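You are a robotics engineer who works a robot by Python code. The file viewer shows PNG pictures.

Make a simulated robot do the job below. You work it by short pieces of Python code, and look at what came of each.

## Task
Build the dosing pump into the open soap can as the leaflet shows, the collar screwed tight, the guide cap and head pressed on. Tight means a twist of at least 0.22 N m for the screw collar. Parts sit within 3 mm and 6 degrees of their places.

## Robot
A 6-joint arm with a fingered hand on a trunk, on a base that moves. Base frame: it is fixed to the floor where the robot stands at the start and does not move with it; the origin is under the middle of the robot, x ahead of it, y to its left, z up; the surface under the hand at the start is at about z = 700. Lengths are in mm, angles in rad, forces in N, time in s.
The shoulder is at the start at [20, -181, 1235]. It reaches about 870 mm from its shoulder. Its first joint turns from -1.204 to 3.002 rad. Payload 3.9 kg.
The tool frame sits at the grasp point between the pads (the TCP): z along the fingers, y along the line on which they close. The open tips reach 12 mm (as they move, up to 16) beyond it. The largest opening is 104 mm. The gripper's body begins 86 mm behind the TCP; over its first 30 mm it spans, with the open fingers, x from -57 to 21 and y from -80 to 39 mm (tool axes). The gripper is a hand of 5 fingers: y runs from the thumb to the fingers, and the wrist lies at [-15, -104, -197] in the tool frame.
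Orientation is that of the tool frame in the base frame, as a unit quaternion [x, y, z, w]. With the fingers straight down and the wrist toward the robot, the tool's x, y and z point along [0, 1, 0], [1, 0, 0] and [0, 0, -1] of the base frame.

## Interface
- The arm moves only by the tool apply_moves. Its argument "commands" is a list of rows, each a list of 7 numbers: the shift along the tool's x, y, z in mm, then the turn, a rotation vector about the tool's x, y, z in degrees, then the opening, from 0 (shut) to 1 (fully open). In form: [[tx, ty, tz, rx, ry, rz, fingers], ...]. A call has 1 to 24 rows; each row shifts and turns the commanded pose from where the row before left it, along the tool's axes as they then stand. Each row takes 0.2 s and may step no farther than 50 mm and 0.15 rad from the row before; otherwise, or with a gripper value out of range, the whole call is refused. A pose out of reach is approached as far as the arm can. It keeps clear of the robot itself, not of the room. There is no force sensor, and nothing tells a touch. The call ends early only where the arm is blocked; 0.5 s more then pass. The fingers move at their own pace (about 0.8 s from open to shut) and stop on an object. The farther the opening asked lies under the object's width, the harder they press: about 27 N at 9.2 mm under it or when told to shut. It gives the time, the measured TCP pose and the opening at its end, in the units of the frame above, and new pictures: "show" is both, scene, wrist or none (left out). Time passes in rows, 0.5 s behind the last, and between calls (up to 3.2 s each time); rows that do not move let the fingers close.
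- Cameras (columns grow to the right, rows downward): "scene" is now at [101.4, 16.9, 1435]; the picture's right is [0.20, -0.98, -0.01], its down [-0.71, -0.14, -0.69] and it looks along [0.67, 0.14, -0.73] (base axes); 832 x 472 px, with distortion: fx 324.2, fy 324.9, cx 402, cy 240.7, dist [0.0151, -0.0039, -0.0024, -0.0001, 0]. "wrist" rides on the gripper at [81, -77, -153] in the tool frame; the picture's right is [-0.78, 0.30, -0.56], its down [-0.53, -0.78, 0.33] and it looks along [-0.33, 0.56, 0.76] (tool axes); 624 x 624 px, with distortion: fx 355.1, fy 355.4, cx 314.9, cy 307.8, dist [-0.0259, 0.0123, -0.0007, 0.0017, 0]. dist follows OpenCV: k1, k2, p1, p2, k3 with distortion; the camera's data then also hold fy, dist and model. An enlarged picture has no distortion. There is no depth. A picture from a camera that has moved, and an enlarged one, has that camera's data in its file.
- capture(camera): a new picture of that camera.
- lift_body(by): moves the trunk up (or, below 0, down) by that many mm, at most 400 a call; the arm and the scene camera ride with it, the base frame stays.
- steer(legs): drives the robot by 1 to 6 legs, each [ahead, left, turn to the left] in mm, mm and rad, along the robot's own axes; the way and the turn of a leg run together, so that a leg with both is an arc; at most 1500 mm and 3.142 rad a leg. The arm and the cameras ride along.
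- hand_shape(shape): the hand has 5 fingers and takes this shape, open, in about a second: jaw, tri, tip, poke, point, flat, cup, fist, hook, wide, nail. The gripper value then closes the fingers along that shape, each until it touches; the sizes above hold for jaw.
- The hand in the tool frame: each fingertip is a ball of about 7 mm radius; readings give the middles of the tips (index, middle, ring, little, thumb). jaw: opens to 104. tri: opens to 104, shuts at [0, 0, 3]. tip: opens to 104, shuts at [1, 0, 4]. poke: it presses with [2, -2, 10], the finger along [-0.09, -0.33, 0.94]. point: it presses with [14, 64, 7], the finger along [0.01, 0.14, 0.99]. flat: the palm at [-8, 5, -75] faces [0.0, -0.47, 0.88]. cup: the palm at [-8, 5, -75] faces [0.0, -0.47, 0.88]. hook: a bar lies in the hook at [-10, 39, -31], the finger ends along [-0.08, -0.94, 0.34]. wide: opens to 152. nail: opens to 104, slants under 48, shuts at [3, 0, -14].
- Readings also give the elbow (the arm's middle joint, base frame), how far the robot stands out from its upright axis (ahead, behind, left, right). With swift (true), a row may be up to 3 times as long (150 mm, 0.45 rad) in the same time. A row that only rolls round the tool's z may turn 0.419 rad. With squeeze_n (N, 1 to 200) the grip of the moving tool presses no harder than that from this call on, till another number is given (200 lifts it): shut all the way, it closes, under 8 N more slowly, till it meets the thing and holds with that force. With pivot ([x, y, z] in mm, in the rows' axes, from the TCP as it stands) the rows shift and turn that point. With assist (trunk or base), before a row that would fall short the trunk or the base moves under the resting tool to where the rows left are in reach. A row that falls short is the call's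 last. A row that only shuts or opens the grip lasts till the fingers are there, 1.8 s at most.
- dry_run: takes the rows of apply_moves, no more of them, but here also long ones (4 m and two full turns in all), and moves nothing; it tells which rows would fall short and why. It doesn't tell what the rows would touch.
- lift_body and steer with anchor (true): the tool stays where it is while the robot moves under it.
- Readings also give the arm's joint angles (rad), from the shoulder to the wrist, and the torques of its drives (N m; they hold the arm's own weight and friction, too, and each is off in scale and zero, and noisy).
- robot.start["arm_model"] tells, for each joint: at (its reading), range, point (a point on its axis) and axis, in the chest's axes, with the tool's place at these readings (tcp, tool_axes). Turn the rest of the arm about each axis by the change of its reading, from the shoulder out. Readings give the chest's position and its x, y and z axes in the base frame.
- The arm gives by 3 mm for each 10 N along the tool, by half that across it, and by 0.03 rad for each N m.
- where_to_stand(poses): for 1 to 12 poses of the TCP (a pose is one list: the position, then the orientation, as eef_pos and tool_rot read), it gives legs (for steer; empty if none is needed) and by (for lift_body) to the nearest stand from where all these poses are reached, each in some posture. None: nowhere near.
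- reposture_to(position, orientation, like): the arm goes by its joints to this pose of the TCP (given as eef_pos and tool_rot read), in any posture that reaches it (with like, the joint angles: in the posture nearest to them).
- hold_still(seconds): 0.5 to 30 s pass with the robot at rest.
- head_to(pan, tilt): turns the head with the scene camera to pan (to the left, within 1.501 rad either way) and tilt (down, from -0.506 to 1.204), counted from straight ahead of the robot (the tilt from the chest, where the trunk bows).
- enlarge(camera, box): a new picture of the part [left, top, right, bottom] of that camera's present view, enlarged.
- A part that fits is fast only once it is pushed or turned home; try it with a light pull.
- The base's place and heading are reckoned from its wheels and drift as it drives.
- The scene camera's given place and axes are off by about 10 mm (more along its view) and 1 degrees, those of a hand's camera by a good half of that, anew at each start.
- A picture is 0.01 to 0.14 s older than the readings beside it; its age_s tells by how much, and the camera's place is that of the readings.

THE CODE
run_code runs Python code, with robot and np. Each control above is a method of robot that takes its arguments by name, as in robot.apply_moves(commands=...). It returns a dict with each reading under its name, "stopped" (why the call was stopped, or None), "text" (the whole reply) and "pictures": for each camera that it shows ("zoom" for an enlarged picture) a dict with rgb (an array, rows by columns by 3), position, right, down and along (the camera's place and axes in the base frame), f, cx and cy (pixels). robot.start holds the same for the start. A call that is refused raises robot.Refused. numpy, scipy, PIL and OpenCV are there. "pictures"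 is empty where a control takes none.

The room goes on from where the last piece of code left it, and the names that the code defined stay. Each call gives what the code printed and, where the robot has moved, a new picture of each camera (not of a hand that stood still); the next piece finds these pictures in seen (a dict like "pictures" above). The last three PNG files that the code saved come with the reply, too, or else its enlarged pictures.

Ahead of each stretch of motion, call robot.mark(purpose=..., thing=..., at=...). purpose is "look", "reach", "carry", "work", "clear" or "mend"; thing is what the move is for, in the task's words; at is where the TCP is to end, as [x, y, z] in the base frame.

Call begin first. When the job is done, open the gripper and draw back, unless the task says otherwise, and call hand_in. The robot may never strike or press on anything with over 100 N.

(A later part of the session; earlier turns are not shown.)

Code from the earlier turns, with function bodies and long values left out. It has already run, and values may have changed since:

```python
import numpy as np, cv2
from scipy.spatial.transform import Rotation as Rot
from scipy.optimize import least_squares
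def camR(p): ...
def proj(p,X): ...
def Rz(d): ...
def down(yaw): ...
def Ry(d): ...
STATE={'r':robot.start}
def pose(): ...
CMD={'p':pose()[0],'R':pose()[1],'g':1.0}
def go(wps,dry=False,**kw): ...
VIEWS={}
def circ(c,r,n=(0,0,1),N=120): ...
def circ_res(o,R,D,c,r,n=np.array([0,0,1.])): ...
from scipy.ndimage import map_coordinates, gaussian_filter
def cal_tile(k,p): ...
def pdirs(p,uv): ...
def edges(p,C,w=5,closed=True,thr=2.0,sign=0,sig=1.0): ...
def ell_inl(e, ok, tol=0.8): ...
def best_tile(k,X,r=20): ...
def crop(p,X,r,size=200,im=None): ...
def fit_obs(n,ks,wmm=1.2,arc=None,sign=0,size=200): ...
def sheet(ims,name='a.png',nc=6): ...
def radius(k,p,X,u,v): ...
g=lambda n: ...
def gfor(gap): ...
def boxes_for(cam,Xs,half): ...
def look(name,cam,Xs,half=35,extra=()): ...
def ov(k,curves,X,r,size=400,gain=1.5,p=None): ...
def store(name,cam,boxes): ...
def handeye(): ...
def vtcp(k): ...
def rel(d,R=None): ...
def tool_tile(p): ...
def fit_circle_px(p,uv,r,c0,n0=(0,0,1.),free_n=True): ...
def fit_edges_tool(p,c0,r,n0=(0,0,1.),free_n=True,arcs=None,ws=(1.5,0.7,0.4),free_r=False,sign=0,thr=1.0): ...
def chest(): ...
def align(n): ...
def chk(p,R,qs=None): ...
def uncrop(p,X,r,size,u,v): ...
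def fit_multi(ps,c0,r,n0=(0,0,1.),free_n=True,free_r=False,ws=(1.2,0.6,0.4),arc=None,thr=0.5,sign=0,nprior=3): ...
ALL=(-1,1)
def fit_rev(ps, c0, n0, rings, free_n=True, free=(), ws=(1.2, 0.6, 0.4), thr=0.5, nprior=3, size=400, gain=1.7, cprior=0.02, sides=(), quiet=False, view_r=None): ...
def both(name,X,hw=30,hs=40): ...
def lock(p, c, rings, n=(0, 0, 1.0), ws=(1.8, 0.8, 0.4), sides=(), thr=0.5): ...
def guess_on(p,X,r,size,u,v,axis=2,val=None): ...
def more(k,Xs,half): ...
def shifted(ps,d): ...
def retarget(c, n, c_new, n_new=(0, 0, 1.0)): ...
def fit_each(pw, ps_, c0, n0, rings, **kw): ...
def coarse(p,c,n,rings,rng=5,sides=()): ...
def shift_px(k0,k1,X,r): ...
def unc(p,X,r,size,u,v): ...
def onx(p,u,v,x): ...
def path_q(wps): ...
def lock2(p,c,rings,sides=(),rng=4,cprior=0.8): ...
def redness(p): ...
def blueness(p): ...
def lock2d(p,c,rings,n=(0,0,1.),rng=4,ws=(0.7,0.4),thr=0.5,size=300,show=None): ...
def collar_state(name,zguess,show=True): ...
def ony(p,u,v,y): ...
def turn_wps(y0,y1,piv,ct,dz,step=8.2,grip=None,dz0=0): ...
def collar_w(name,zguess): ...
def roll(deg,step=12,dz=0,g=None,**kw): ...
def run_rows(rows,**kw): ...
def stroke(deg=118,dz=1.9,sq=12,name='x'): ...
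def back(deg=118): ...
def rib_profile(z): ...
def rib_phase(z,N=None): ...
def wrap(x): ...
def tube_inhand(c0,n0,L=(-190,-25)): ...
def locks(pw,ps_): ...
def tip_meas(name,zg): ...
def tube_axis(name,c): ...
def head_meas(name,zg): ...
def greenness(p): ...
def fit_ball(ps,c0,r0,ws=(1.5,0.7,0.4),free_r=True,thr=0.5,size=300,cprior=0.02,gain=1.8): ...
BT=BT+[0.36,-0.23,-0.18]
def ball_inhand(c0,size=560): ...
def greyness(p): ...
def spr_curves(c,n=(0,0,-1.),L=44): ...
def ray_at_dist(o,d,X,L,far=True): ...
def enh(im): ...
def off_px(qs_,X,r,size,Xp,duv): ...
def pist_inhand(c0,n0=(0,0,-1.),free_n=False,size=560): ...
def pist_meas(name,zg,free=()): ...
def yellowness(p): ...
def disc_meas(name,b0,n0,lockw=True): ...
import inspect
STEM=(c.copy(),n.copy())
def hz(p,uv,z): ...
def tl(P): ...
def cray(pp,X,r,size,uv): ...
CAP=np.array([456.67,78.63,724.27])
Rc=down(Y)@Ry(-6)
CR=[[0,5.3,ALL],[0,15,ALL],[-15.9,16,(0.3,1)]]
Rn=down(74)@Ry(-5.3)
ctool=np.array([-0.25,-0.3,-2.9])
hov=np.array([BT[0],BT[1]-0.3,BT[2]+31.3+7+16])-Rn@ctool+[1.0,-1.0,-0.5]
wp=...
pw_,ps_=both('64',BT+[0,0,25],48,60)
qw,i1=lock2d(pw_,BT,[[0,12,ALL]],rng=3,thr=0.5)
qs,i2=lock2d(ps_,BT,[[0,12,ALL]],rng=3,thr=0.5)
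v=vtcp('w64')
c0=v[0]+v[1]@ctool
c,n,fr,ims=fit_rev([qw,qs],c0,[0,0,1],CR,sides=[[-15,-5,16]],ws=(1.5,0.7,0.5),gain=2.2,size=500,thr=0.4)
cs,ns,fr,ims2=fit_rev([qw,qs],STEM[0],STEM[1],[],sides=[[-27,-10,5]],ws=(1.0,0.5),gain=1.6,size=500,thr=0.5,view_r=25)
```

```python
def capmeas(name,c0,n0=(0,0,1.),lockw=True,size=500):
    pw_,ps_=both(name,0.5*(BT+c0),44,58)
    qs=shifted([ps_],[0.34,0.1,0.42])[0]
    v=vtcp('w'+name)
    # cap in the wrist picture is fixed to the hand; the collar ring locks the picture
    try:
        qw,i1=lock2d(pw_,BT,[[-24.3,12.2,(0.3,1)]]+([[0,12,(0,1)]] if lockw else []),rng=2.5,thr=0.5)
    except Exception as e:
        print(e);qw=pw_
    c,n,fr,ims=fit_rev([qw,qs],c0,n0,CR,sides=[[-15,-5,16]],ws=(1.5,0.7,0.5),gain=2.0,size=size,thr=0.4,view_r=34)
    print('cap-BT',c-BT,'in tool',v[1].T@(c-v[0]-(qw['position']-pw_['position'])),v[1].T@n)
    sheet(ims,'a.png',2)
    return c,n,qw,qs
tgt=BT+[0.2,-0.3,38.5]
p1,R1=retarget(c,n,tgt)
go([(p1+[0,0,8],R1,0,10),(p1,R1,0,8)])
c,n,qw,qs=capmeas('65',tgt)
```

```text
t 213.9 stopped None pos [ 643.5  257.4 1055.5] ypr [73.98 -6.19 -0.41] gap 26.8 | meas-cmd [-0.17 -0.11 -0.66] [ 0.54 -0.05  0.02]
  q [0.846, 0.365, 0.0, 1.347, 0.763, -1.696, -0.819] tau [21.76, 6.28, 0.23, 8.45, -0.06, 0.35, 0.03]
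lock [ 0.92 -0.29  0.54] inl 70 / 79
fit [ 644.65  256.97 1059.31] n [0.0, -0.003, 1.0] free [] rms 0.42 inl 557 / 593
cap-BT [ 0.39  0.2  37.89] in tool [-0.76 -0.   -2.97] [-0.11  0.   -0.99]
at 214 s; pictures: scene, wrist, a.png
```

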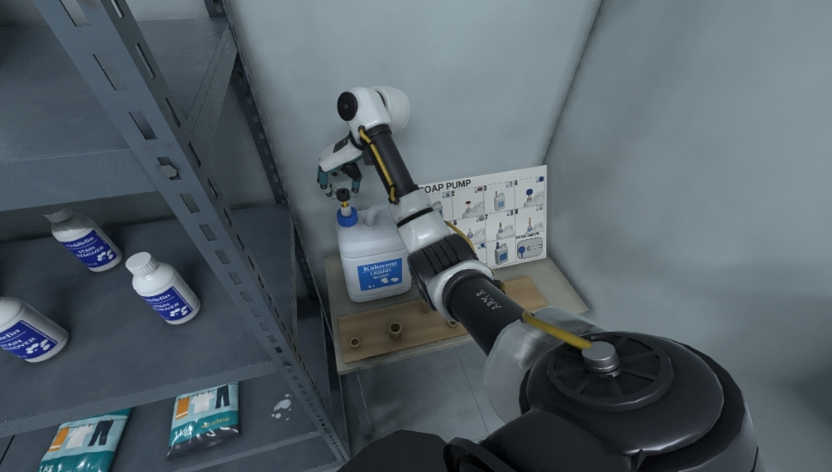

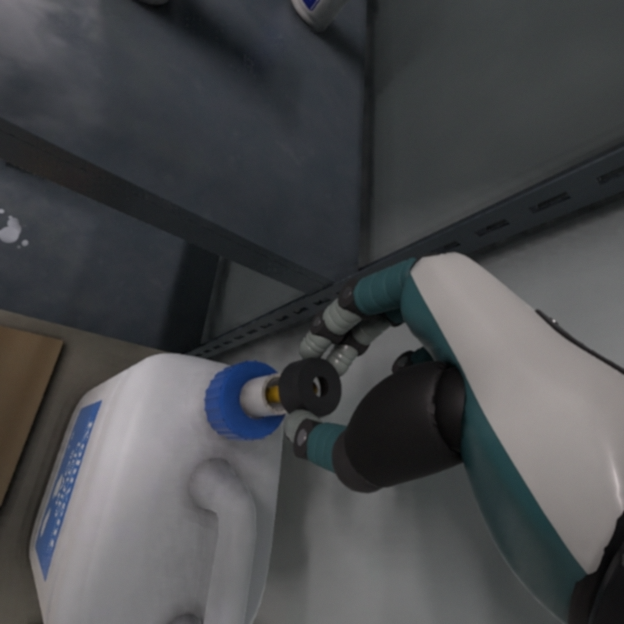

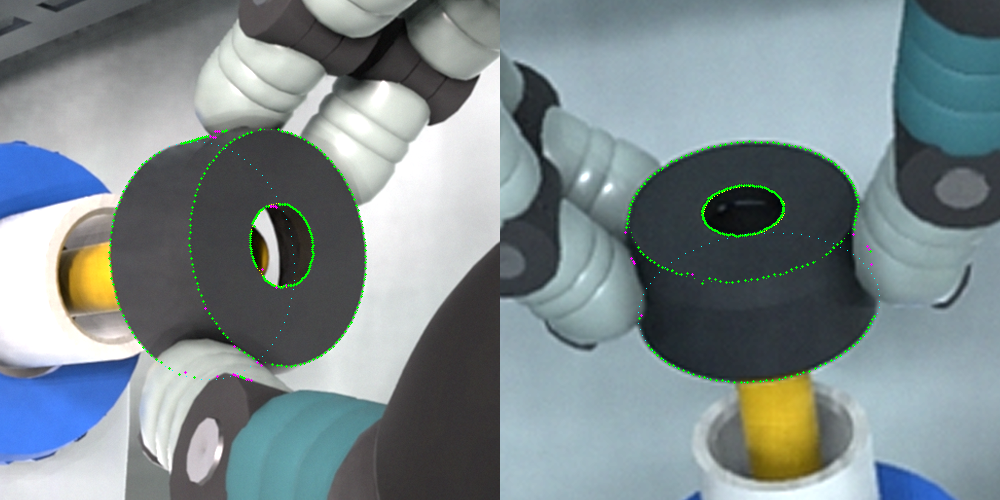

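```python
go([(CMD['p']+[-0.1,-0.4,-8],None,0,4),(CMD['p']+[-0.2,-0.4,-19],None,0,6)])
c,n,qw,qs=capmeas('66',BT+[0,0,19],lockw=False)
```

```text
t 215.2 stopped None pos [ 643.1  256.7 1037.6] ypr [73.98 -6.19 -0.41] gap 26.6 | meas-cmd [-0.37 -0.41  0.44] [ 0.54 -0.05  0.02]
  q [0.817, 0.361, 0.0, 1.335, 0.759, -1.66, -0.838] tau [22.16, 5.34, -0.07, 8.09, -0.23, 0.49, -0.06]
lock [0.74 0.94 0.79] inl 33 / 41
fit [ 643.81  257.93 1040.93] n [-0.0, -0.003, 1.0] free [] rms 0.54 inl 303 / 430
cap-BT [-0.45  1.16 19.51] in tool [-1.    0.06 -2.83] [-0.11  0.   -0.99]
at 215 s; pictures: scene, wrist, a.png
```

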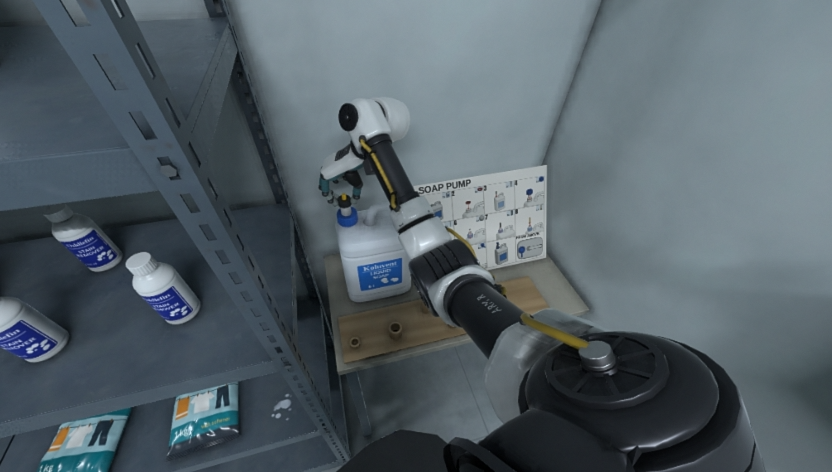

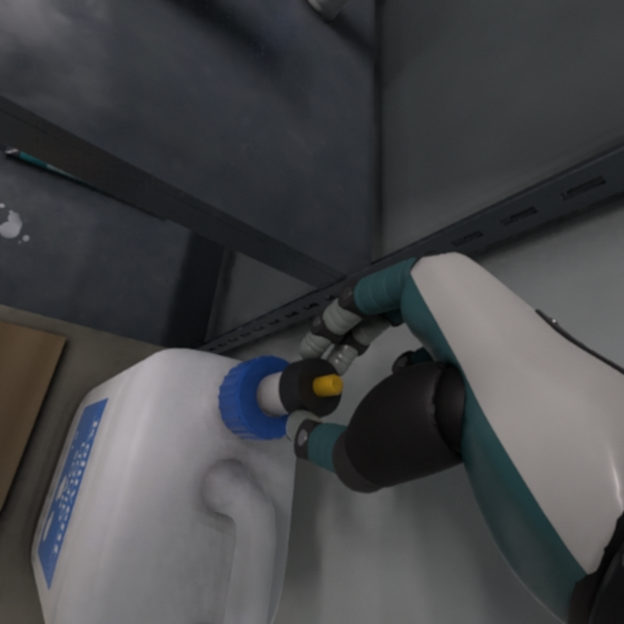

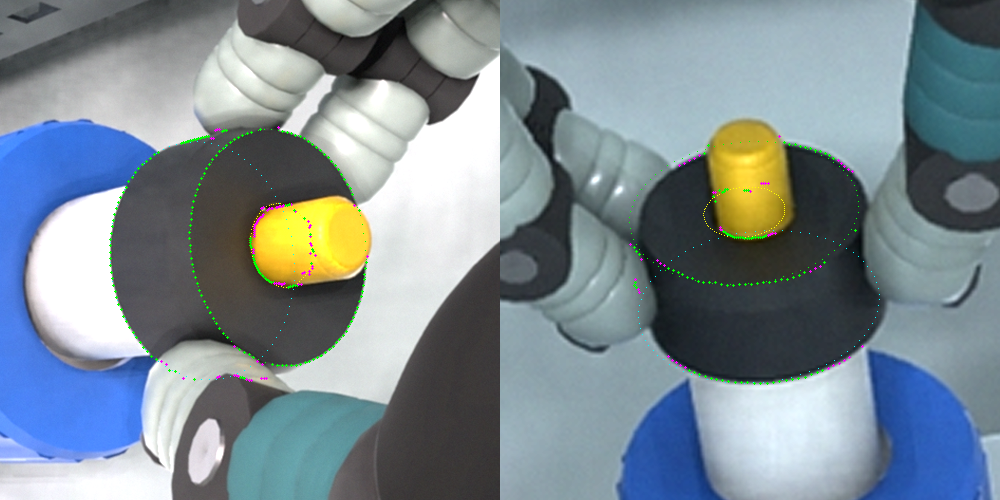

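```python
def lockside(p,c,z0,z1,r,n=(0,0,1.),ws=(2.0,0.7),thr=0.6):
    # sideways shift of the camera from the two silhouettes of an upright cylinder
    o=np.array(p['position'],float);n=np.array(n,float);c=np.array(c,float)
    h=o-c;h-=n*(h@n);d=np.linalg.norm(h);h/=d;t=np.cross(n,h);sh=0.
    for wmm in ws:
        es=[]
        for sg in(1,-1):
            u=h*(r/d)+sg*t*np.sqrt(1-(r/d)**2);C=c+sh*t+r*u+np.outer(np.linspace(z0,z1,20),n)
            e,ok=edges(p,C,max(2,wmm*p['f']/np.linalg.norm(c-o)),closed=False,thr=thr)
            D=pdirs(p,e[ok])@camR(p).T;D/=np.linalg.norm(D,axis=1)[:,None]
            es.append(sg*np.median((D@u)*np.linalg.norm(C[ok]-o,axis=1)))
        sh+=np.mean(es)
    print('side lock',round(sh,2),np.round(es,2))
    return dict(p,position=o-sh*t)
pw_=cal_tile('w66',VIEWS['w66']['tiles'][0]);ps_=cal_tile('s66',VIEWS['s66']['tiles'][0])
qs=lockside(shifted([ps_],[0.34,0.1,0.42])[0],BT,-22,-8,12)
qw=lockside(shifted([pw_],[0.85,-0.4,0.45])[0],BT,-22,-10,12)
CR2=[[0,15,ALL],[-15.9,16,(0.3,1)]]
c,n,fr,ims=fit_rev([qw,qs],BT+[0,0,19.5],[0,0,1],CR2+[[0,5.3,(0.3,1)]],ws=(1.5,0.7,0.5),gain=2.0,size=500,thr=0.4,view_r=34)
print(c-BT);sheet(ims,'a.png',2)
```

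```text
side lock 0.02 [-0.07  0.03]
side lock -0.13 [ 0.07 -0.2 ]
fit [ 644.21  256.61 1040.25] n [0.0, -0.004, 1.0] free [] rms 0.35 inl 361 / 395
[-0.05 -0.16 18.83]
at 215 s; pictures: a.png
```

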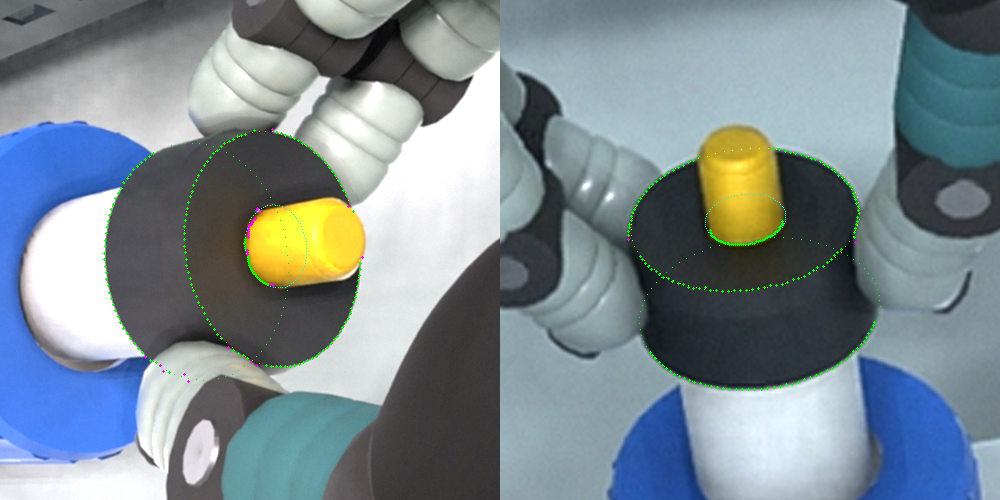

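```python
def capmeas2(name,z0,size=500):
    pw_,ps_=both(name,BT+[0,0,z0-5],44,58)
    qs=lockside(shifted([ps_],[0.34,0.1,0.42])[0],BT,-23,min(-8,z0-16-9),12) if z0>6 else shifted([ps_],[0.34,0.1,0.42])[0]
    qw=shifted([pw_],[0.85,-0.4,0.45])[0]
    c0=coarse(qs,BT+[0,0,z0],(0,0,1.),CR2,4);c0=BT+[0,0,z0+(c0-BT-[0,0,z0])@qs['down']/qs['down'][2]]
    c,n,fr,ims=fit_rev([qw,qs],c0,[0,0,1],CR2+[[0,5.3,(0.3,1)]],ws=(1.5,0.7,0.5),gain=2.0,size=size,thr=0.4,view_r=40)
    v=vtcp('w'+name)
    print('cap-BT',c-BT,'in tool',v[1].T@(c-v[0]-[0.85,-0.4,0.45]),v[1].T@n);sheet(ims,'a.png',2)
    return c,n,qw,qs
go([(CMD['p']+[0,0,-6],None,0,3),(CMD['p']+[0,0,-14.5],None,0,4.5)])
c,n,qw,qs=capmeas2('67',5.5)
```

```text
t 216.3 stopped None pos [ 640.8  257.4 1024.1] ypr [73.98 -6.19 -0.41] gap 26.8 | meas-cmd [-2.67  0.29  1.44] [ 0.54 -0.05  0.02]
  q [0.796, 0.36, 0.0, 1.328, 0.757, -1.634, -0.852] tau [21.07, 5.46, 0.03, 8.87, 0.04, 0.25, 0.03]
fit [ 643.45  257.41 1027.24] n [-0.012, 0.004, 1.0] free [] rms 0.45 inl 350 / 395
cap-BT [-0.81  0.64  5.82] in tool [-1.34  0.16 -2.84] [-0.1   0.01 -1.  ]
at 216 s; pictures: scene, wrist, a.png
```

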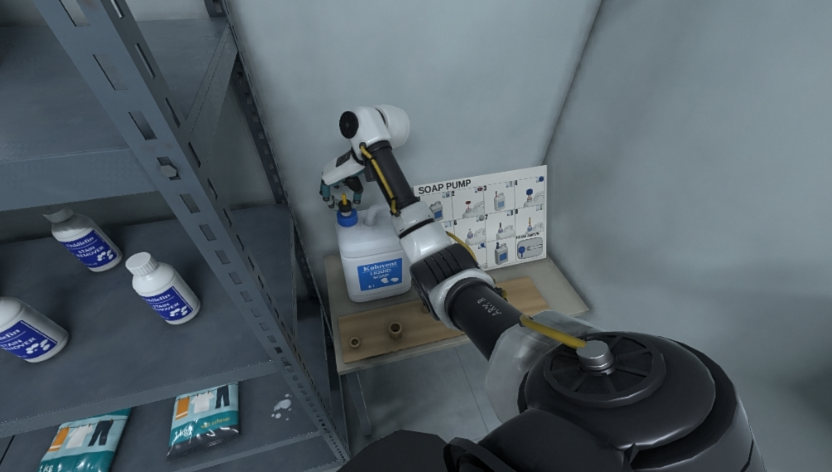

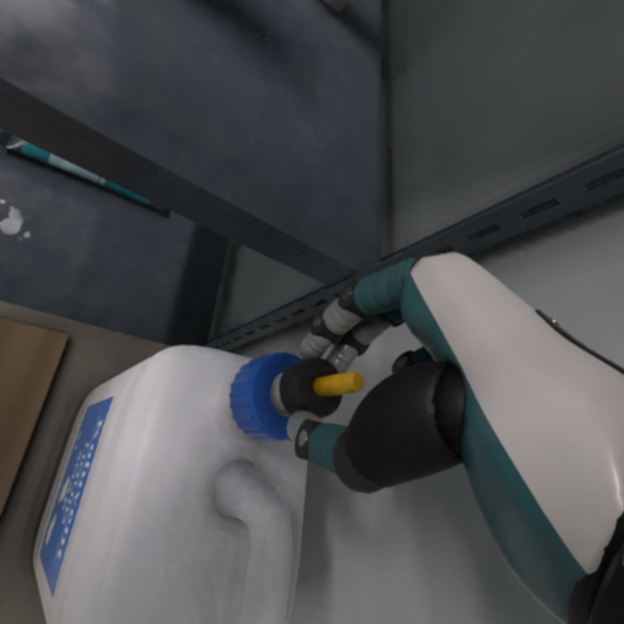

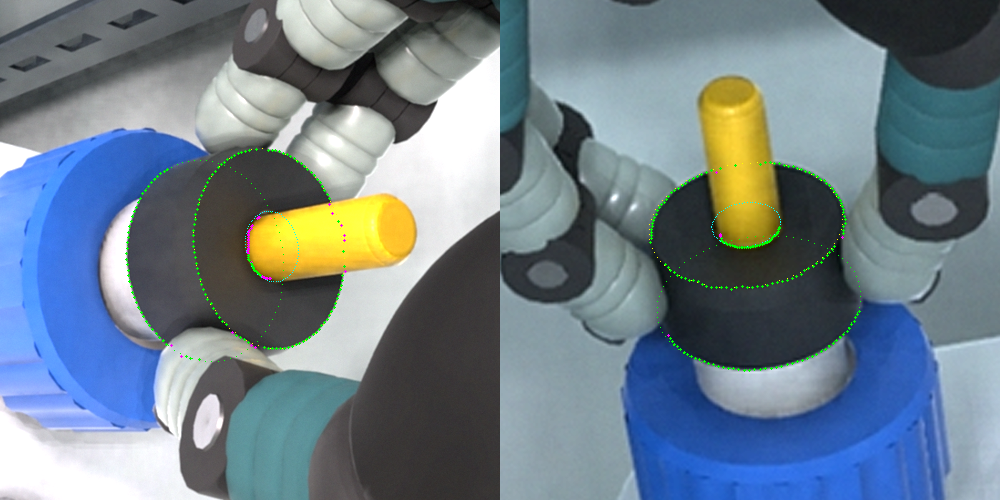

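```python
def zonly(p,z0,rings=CR2,ws=(1.5,0.7,0.4),base=None):
    base=BT if base is None else base
    o=p['position'];Rm=camR(p);n=np.array([0,0,1.]);h=o-base;h[2]=0;h/=np.linalg.norm(h);t=np.cross(n,h);x=np.array([z0,0.])
    for wmm in ws:
        cc=base+x[0]*n+x[1]*t;obs=[]
        for dz,r,arc in rings:
            k=cc+dz*n;C=circ(k,r,n,N=120);e,ok=edges(p,C,max(2,wmm*p['f']/np.linalg.norm(k-o)),thr=0.4)
            a=(C-k)@h/r;ok&=(a>=arc[0])&(a<=arc[1]);obs.append((dz,r,pdirs(p,e[ok])))
        s=least_squares(lambda x:np.concatenate([circ_res(o,Rm,D,base+x[0]*n+x[1]*t+dz*n,r,n)*p['f'] for dz,r,D in obs if len(D)]),x,loss='cauchy',f_scale=0.7);x=s.x
    return x.round(2),int((np.abs(s.fun)<1.2).sum()),len(s.fun)
COL=[[0,24.0,(0.2,1)]]
print(zonly(qs,5.8),zonly(qs,-24.3,[[0,12,(0.4,1)]]))
robot.mark(purpose='work',thing='press the guide cap home',at=[float(x) for x in pose()[0]+[0,0,-2.5]])
P0=CMD['p'].copy()
go([(None,None,0,3),(P0+[0.8,-0.3,-9],None,0,3)],squeeze_n=15)
c,n,qw,qs=capmeas2('68',4.5)
print(zonly(qs,c[2]-BT[2]),zonly(qs,-24.3,[[0,12,(0.4,1)]]),STATE['r']['fingertips'])
```

```text
(array([ 5.01, -0.31]), 152, 153) (array([-24.74,   0.65]), 44, 44)
t 217.6 stopped None pos [ 643.2  257.2 1021.3] ypr [73.97 -6.63 -0.59] gap 26.0 | meas-cmd [-1.07  0.39  7.64] [ 0.59 -0.52  0.03]
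  q [0.798, 0.356, 0.0, 1.309, 0.756, -1.616, -0.866] tau [15.47, 4.86, 0.23, 3.9, -0.25, 0.29, -0.17]
fit [ 645.44  256.64 1024.52] n [0.0, -0.006, 1.0] free [] rms 0.43 inl 324 / 407
cap-BT [ 1.18 -0.13  3.1 ] in tool [-2.34  0.77 -3.07] [-0.12  0.   -0.99]
(array([ 4.11, -0.11]), 152, 155) (array([-24.63,   0.71]), 44, 44) [[7.5, 18.2, 4.0], [-8.4, 18.2, 3.2], [-25.6, -3.7, -66.2], [-36.8, -5.3, -70.1], [-1.3, -20.9, 2.0]]
at 218 s; pictures: scene, wrist, a.png
```

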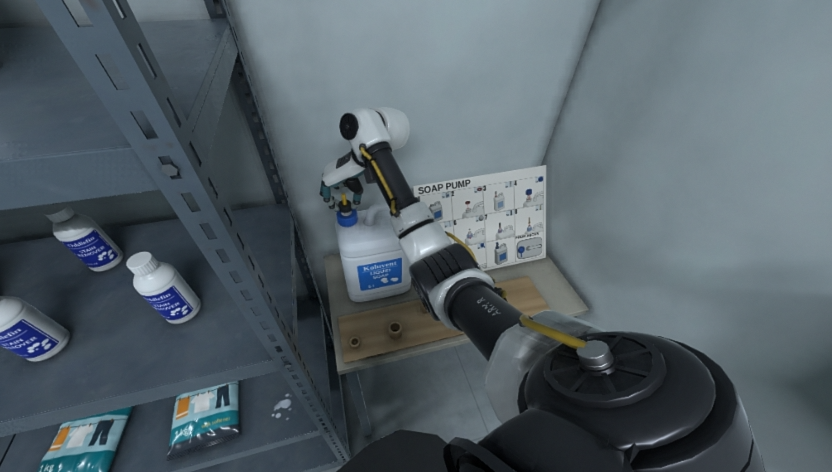

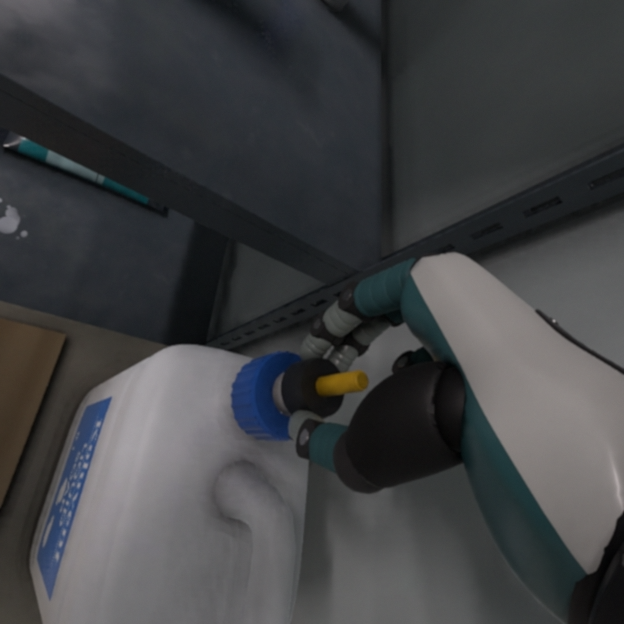

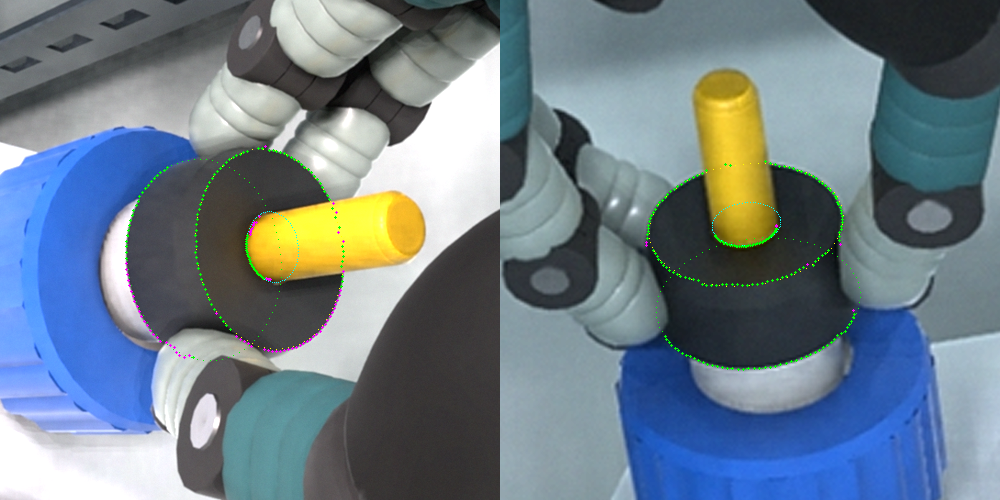

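```python
go([(P0+[0.8,-0.3,-18],None,0,3)],squeeze_n=19)
c,n,qw,qs=capmeas2('69',4.0)
print(zonly(qs,4),zonly(qs,-24.3,[[0,12,(0.4,1)]]),STATE['r']['fingertips'])
```

```text
t 218.5 stopped None pos [ 642.2  257.1 1020.1] ypr [73.92 -6.93 -0.98] gap 25.6 | meas-cmd [-2.07  0.29 15.44] [ 0.88 -0.91  0.04]
  q [0.791, 0.358, 0.0, 1.309, 0.757, -1.602, -0.871] tau [6.43, 3.32, 0.26, -1.08, -0.42, -0.89, -0.26]
fit [ 644.87  256.76 1025.09] n [0.002, -0.003, 1.0] free [] rms 0.4 inl 376 / 410
cap-BT [ 0.61 -0.01  3.67] in tool [-1.94  0.12 -5.58] [-0.13  0.01 -0.99]
(array([ 4.15, -0.2 ]), 148, 157) (array([-24.58,   0.64]), 44, 44) [[9.0, 17.6, 3.4], [-8.4, 18.2, 3.2], [-25.6, -3.7, -66.2], [-36.8, -5.3, -70.1], [-1.3, -20.9, 2.0]]
at 218 s; pictures: scene, wrist, a.png
```

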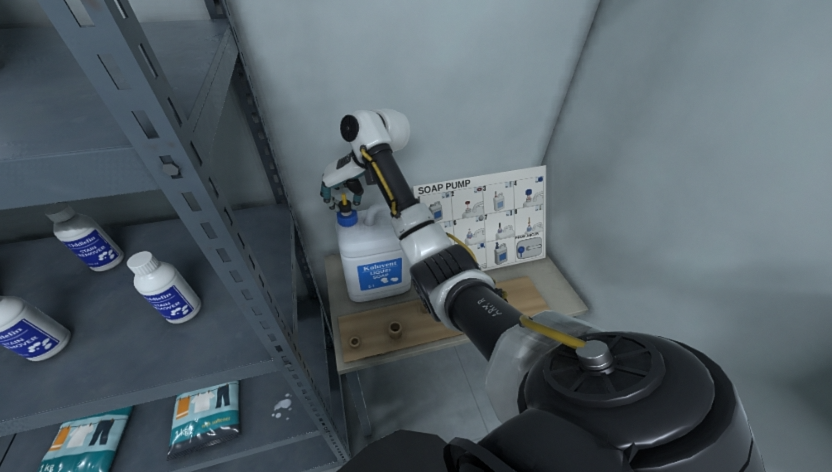

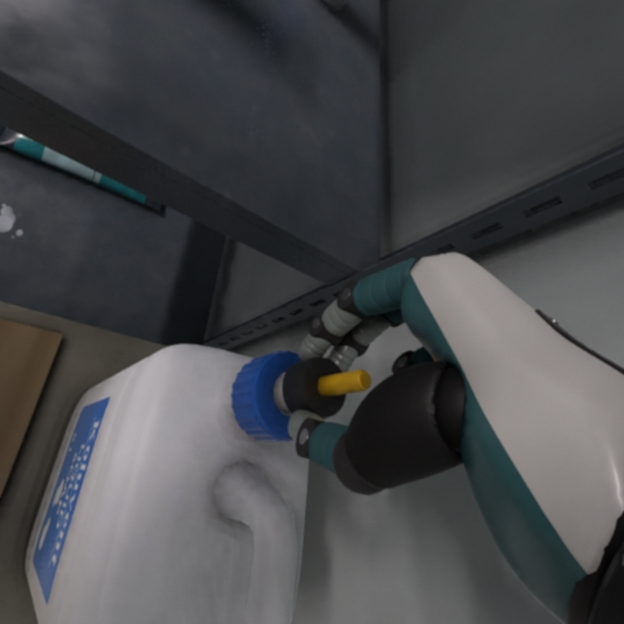

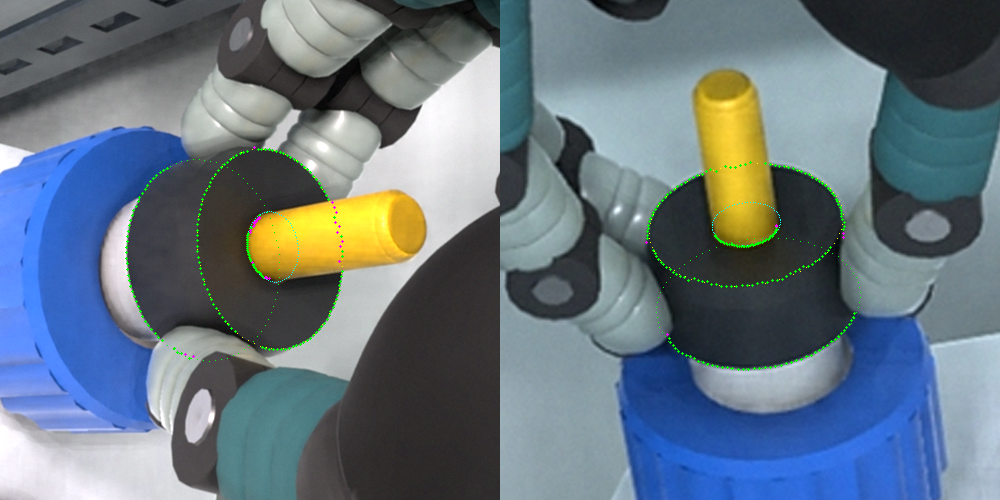

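```python
robot.mark(purpose='work',thing='light pull on the guide cap',at=[float(x) for x in pose()[0]+[0,0,2]])
go([(P0+[0.8,-0.3,-3],None,0,7.5),(P0+[0.8,-0.3,3.5],None,0,3.3)],squeeze_n=10)
c,n,qw,qs=capmeas2('70',4.5)
print(zonly(qs,c[2]-BT[2]),zonly(qs,-24.3,[[0,12,(0.4,1)]]),STATE['r']['fingertips'])
```

```text
t 219.5 stopped None pos [ 644.   258.2 1022. ] ypr [74.23 -6.26  0.06] gap 25.5 | meas-cmd [-0.27  1.39 -4.16] [0.08 0.02 0.22]
  q [0.801, 0.356, 0.0, 1.321, 0.752, -1.639, -0.853] tau [26.06, 7.43, 0.15, 11.84, -0.02, 0.94, 0.05]
fit [ 646.02  257.59 1024.65] n [0.003, 0.002, 1.0] free [] rms 0.48 inl 256 / 354
cap-BT [1.76 0.82 3.23] in tool [-1.23  0.02 -2.28] [-0.11  0.   -0.99]
(array([ 4.02, -0.22]), 150, 152) (array([-24.81,   0.66]), 44, 44) [[8.9, 17.5, 2.7], [-8.6, 18.5, 4.8], [-25.6, -3.7, -66.2], [-36.8, -5.3, -70.1], [0.4, -20.3, 3.1]]
at 219 s; pictures: scene, wrist, a.png
```

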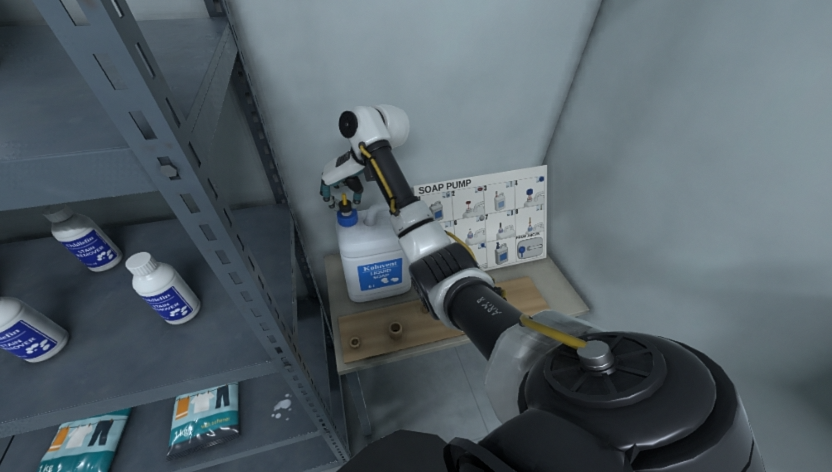

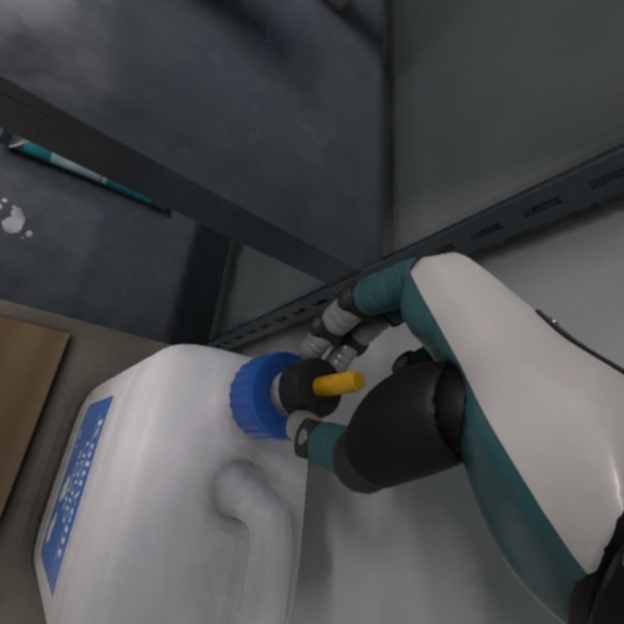

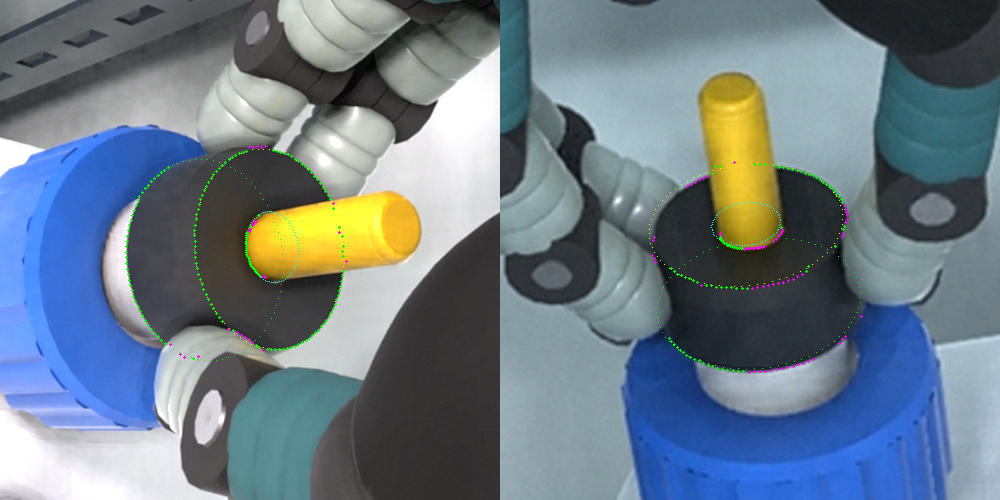

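```python
HEAD=np.array([497.3,-84.2,734.8]);Xh=HEAD+[0,15,-10]
L=[]
for k in VIEWS:
    t=best_tile(k,Xh,20)
    if t is not None: L.append((k,t));print(k,int(t['f']),round(np.linalg.norm(t['position']-Xh)),round(t['f']/np.linalg.norm(t['position']-Xh),1),t['position'].round(),end=' | ')
sheet([ov(None,[circ(HEAD,15.7,N=60)],Xh,48,400,1.6,t) for k,t in L],'a.png',4)
```

```text
w0 1080 664 1.6 [ 536.    4. 1384.] | s0 1183 827 1.4 [  96.   13. 1443.] | s1 1484 849 1.7 [  41.   63. 1428.] | w2 1387 636 2.2 [ 411.  331. 1212.] | s2 1803 976 1.8 [  33.  266. 1515.] | w3 2080 489 4.3 [ 417.  316. 1016.] | s3 1941 977 2.0 [  33.  266. 1515.] | s7 1921 975 2.0 [  36.  266. 1515.] | s11 1966 975 2.0 [  35.  266. 1515.] | s33 1947 975 2.0 [  35.  266. 1515.] | w34 2091 466 4.5 [ 444.  170. 1121.] | s35 1955 975 2.0 [  33.  264. 1515.] | w43 921 614 1.5 [ 644.  260. 1221.] | s60 1941 975 2.0 [  35.  266. 1515.] | s61 1941 975 2.0 [  33.  264. 1515.] | s62 1941 975 2.0 [  33.  264. 1515.] | s63 1941 975 2.0 [  33.  264. 1515.] |
at 219 s; pictures: a.png
```

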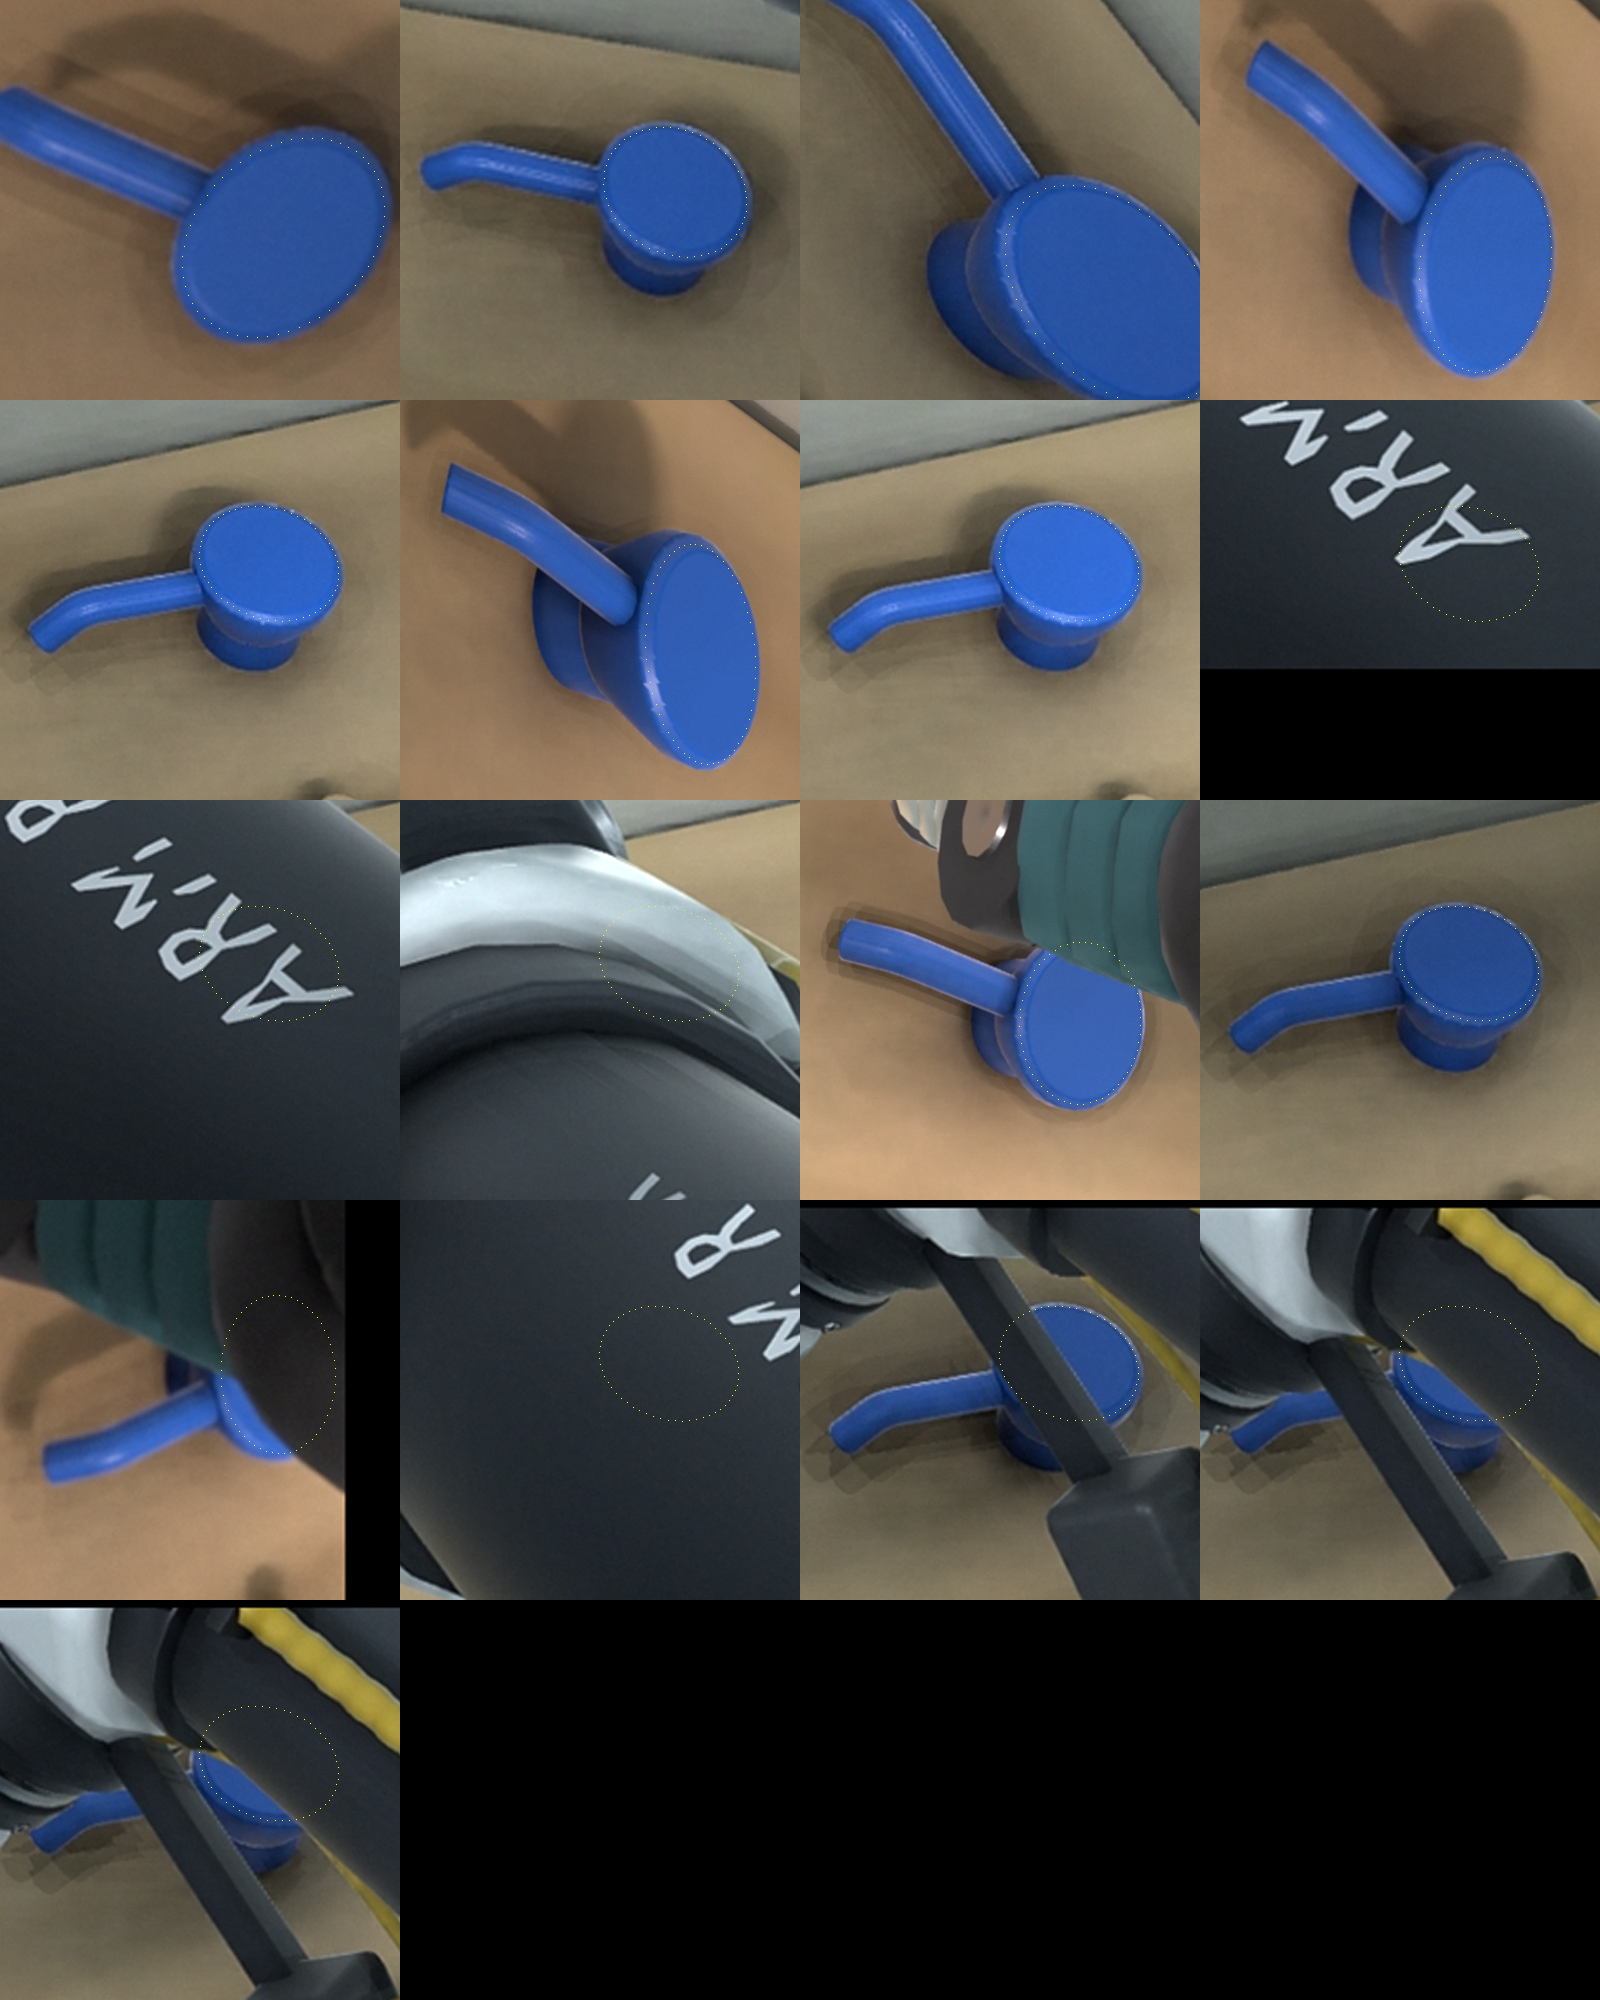

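```python
def poly_sdf(P,V):
    # P (...,2), V closed convex/concave polygon
    d=np.full(P.shape[:-1],1e9);ins=np.zeros(P.shape[:-1],bool)
    for i in range(len(V)):
        a,b=V[i],V[(i+1)%len(V)];e=b-a;w=P-a;t=np.clip((w@e)/(e@e+1e-9),0,1);d=np.minimum(d,((w-t[...,None]*e)**2).sum(-1))
        cr=((a[1]>P[...,1])!=(b[1]>P[...,1]))&(P[...,0]<a[0]+(P[...,1]-a[1])*e[0]/(e[1]+1e-12));ins^=cr
    return np.sqrt(d)*np.where(ins,-1,1)
def seg_d(P,a,b):
    e=b-a;w=P-a;t=np.clip((w@e)/(e@e),0,1);return np.linalg.norm(w-t[...,None]*e,axis=-1)
# shape: H, r0, z1, r2, z2, r3, z3, r4 | spout: zs0, xb, zb, xt, zt, rs   (origin: bottom centre, x along spout)
HS=np.array([26.3,11,12,17,22,16.5,25,14, 20.5,42,19,53,12,4.])
def head_sdf(P,s):
    H,r0,z1,r2,z2,r3,z3,r4,zs0,xb,zb,xt,zt,rs=s
    V=np.array([(-20,0),(r0,0),(r0,z1),(r2,z2),(r3,z3),(r4,H),(-20,H)],float)
    d=poly_sdf(np.stack([np.hypot(P[...,0],P[...,1]),P[...,2]],-1),V)
    a,b,c=np.array([5,0,zs0]),np.array([xb,0,zb]),np.array([xt,0,zt]);e=(c-b)/np.linalg.norm(c-b)
    d2=np.maximum(seg_d(P,b,c+10*e)-rs,(P-c)@e)
    return np.minimum(d,np.minimum(seg_d(P,a,b)-rs,d2))
def blue_pts(p,X,r,step=3,lev=None):
    f=gaussian_filter(p['rgb'].astype(np.float32),(1,1,0));x=(f[...,2]-f[...,0])/(f[...,2]+f[...,0]+10)
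    uv=proj(p,np.array([X]))[0];R_=r*p['f']/((X-p['position'])@p['along'])*1.3
    m=(x>(lev or 0.33)).astype(np.uint8);n_,lab,st,cen=cv2.connectedComponentsWithStats(m)
    cs,_=cv2.findContours(m,cv2.RETR_LIST,cv2.CHAIN_APPROX_NONE);out=[]
    for c in cs:
        c=c[:,0].astype(float)
        if len(c)<40: continue
        cs_=np.c_[gaussian_filter(c[:,0],3,mode='wrap'),gaussian_filter(c[:,1],3,mode='wrap')]
        t=np.roll(cs_,-1,0)-np.roll(cs_,1,0);n=np.c_[t[:,1],-t[:,0]];n/=np.linalg.norm(n,axis=1)[:,None]+1e-9
        s=np.arange(-5,5.01,0.25);P=cs_[::step,None]+s[None,:,None]*n[::step,None]
        V=np.stack([map_coordinates(f[...,k],[P[...,1],P[...,0]],order=1) for k in range(3)],-1)
        g_=np.linalg.norm(V[:,6:]-V[:,:-6],axis=-1);j=g_.argmax(1);q=cs_[::step]+s[3:-3][j][:,None]*n[::step]
        H_,W_=m.shape;ok=(np.linalg.norm(q-uv,axis=1)<R_)&(q[:,0]>6)&(q[:,1]>6)&(q[:,0]<W_-7)&(q[:,1]<H_-7)
        out.append(q[ok])
    return np.vstack(out)
def sil_res(o,D,b,Rh,s):
    c=b+Rh@[15,0,14];t0=(c-o)@D.T
    ts=np.linspace(-45,45,46);P=o+(t0[:,None]+ts[None])[...,None]*D[:,None]
    d=head_sdf((P-b)@Rh,s);j=d.argmin(1);t1=t0+ts[j]
    ts=np.linspace(-2,2,11);P=o+(t1[:,None]+ts[None])[...,None]*D[:,None]
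    return head_sdf((P-b)@Rh,s).min(1)
def head_fit(ps,b0,R0,s0,free_s=False,free_tilt=True,gates=(3,1.2,0.7),step=4,size=450,gain=1.6,vr=48,quiet=False):
    b0=np.array(b0,float);obs=[]
    for p in ps:
        q=blue_pts(p,b0+R0@[15,0,14],45,step);D=pdirs(p,q)@camR(p).T;D/=np.linalg.norm(D,axis=1)[:,None];obs.append((np.array(p['position'],float),D,q))
    def un(x):
        w=x[3:6]*[free_tilt,free_tilt,1]/30.;return b0+x[:3],Rot.from_rotvec(w).as_matrix()@R0,(s0+x[6:] if free_s else s0)
    x=np.zeros(6+(len(s0) if free_s else 0))
    for gt in gates:
        ks=[np.abs(sil_res(o,D,*un(x)))<gt for o,D,_ in obs]
        f=lambda x:np.concatenate([sil_res(o,D[k],*un(x)) for (o,D,_),k in zip(obs,ks) if k.any()]+[x*0.02])
        sol=least_squares(f,x,loss='cauchy',f_scale=gt/4,diff_step=None,max_nfev=25,x_scale=1.0);x=sol.x
    b,Rh,s=un(x);ims=[];al=[]
    for p,(o,D,q) in zip(ps,obs):
        e=sil_res(o,D,b,Rh,s);al.append(e);X=b+Rh@[15,0,14]
        im=ov(None,[circ(b,s[1],Rh[:,2],60),circ(b+Rh[:,2]*s[0],s[7],Rh[:,2],60)],X,vr,size,gain,p);_,M=crop(p,X,vr,size)
        for u,ee in zip(q@M[:,:2].T+M[:,2],e): cv2.circle(im,(int(round(u[0])),int(round(u[1]))),1,(0,255,0) if abs(ee)<0.35 else ((255,0,255) if ee>0 else (255,128,0)),-1)
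        ims.append(im)
    e=np.concatenate(al);k=np.abs(e)<0.5
    if not quiet: print('head b',b,'n',Rh[:,2].round(3).tolist(),'spout',round(np.degrees(np.arctan2(Rh[1,0],Rh[0,0])),2),'rms',round(np.sqrt((e[k]**2).mean()),2),k.sum(),'/',len(e))
    return b,Rh,s,ims
Ld=dict(L);ps=[Ld[k] for k in ['w0','s0','w2','s2','w3','w34']]
import time;t0=time.time()
HB,HR,HS,ims=head_fit(ps,[497.3,-84.2,708.5],Rz(90),HS,free_s=True,free_tilt=False,gates=(5,2,1),step=6)
print(HS,time.time()-t0);sheet(ims,'a.png',3)
```

```text
head b [496.96 -84.08 707.03] n [0.0, 0.0, 1.0] spout 87.33 rms 0.11 643 / 659
[-0.16 10.93  3.37 18.43 30.45 17.48 27.55 10.31 23.89 44.12 22.5  52.03 12.47  4.1 ] 36.51337504386902
at 219 s; pictures: a.png
```

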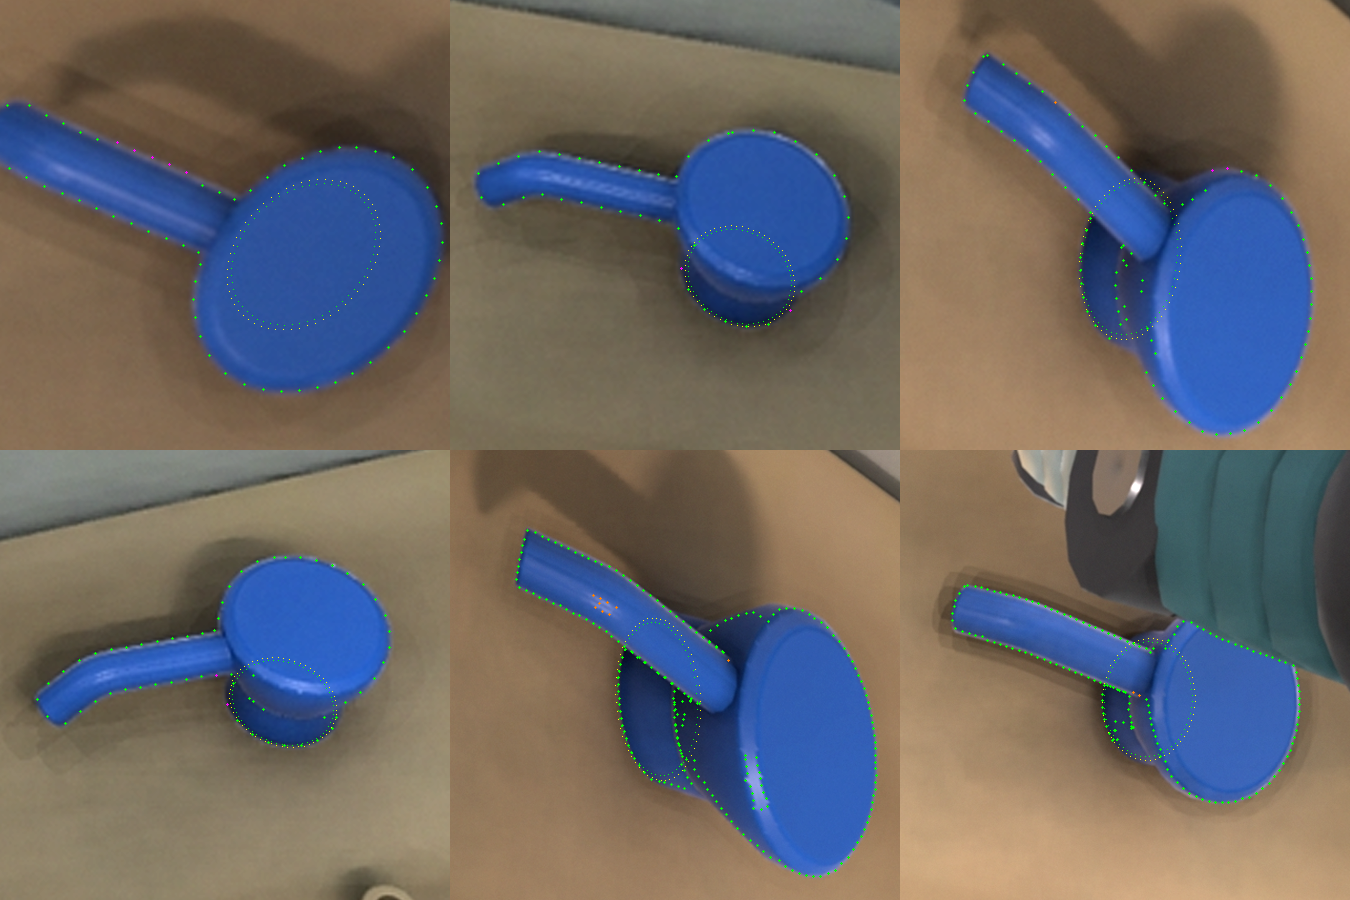

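```python
src=inspect.getsource(blue_pts).replace("cv2.RETR_LIST","cv2.RETR_EXTERNAL").replace("m=(x>(lev or 0.33)).astype(np.uint8);","m=(x>(lev or 0.33)).astype(np.uint8);m=cv2.morphologyEx(m,cv2.MORPH_CLOSE,np.ones((7,7),np.uint8));")
exec(src)
src=inspect.getsource(head_fit).replace("[x*0.02]","[x[:6]*0.02,np.sinh(x[6:]*0.8)*0.1]")
exec(src)
HS0=np.array([26.4,11,12,17,23.5,16.5,25.5,14.5, 22.4,43,21,52,11,4.1])
HB,HR,HS,ims=head_fit(ps,[497.1,-84.1,708.4],Rz(87.3),HS0,free_s=True,free_tilt=False,gates=(2,1),step=6)
print(HS);sheet(ims,'a.png',3)
```

```text
head b [496.69 -84.01 707.14] n [0.0, 0.0, 1.0] spout 86.92 rms 0.14 476 / 569
[24.15 10.72 11.8  14.73 23.99 19.58 28.75 14.48 24.23 43.86 22.38 51.9  12.22  4.1 ]
at 219 s; pictures: a.png
```

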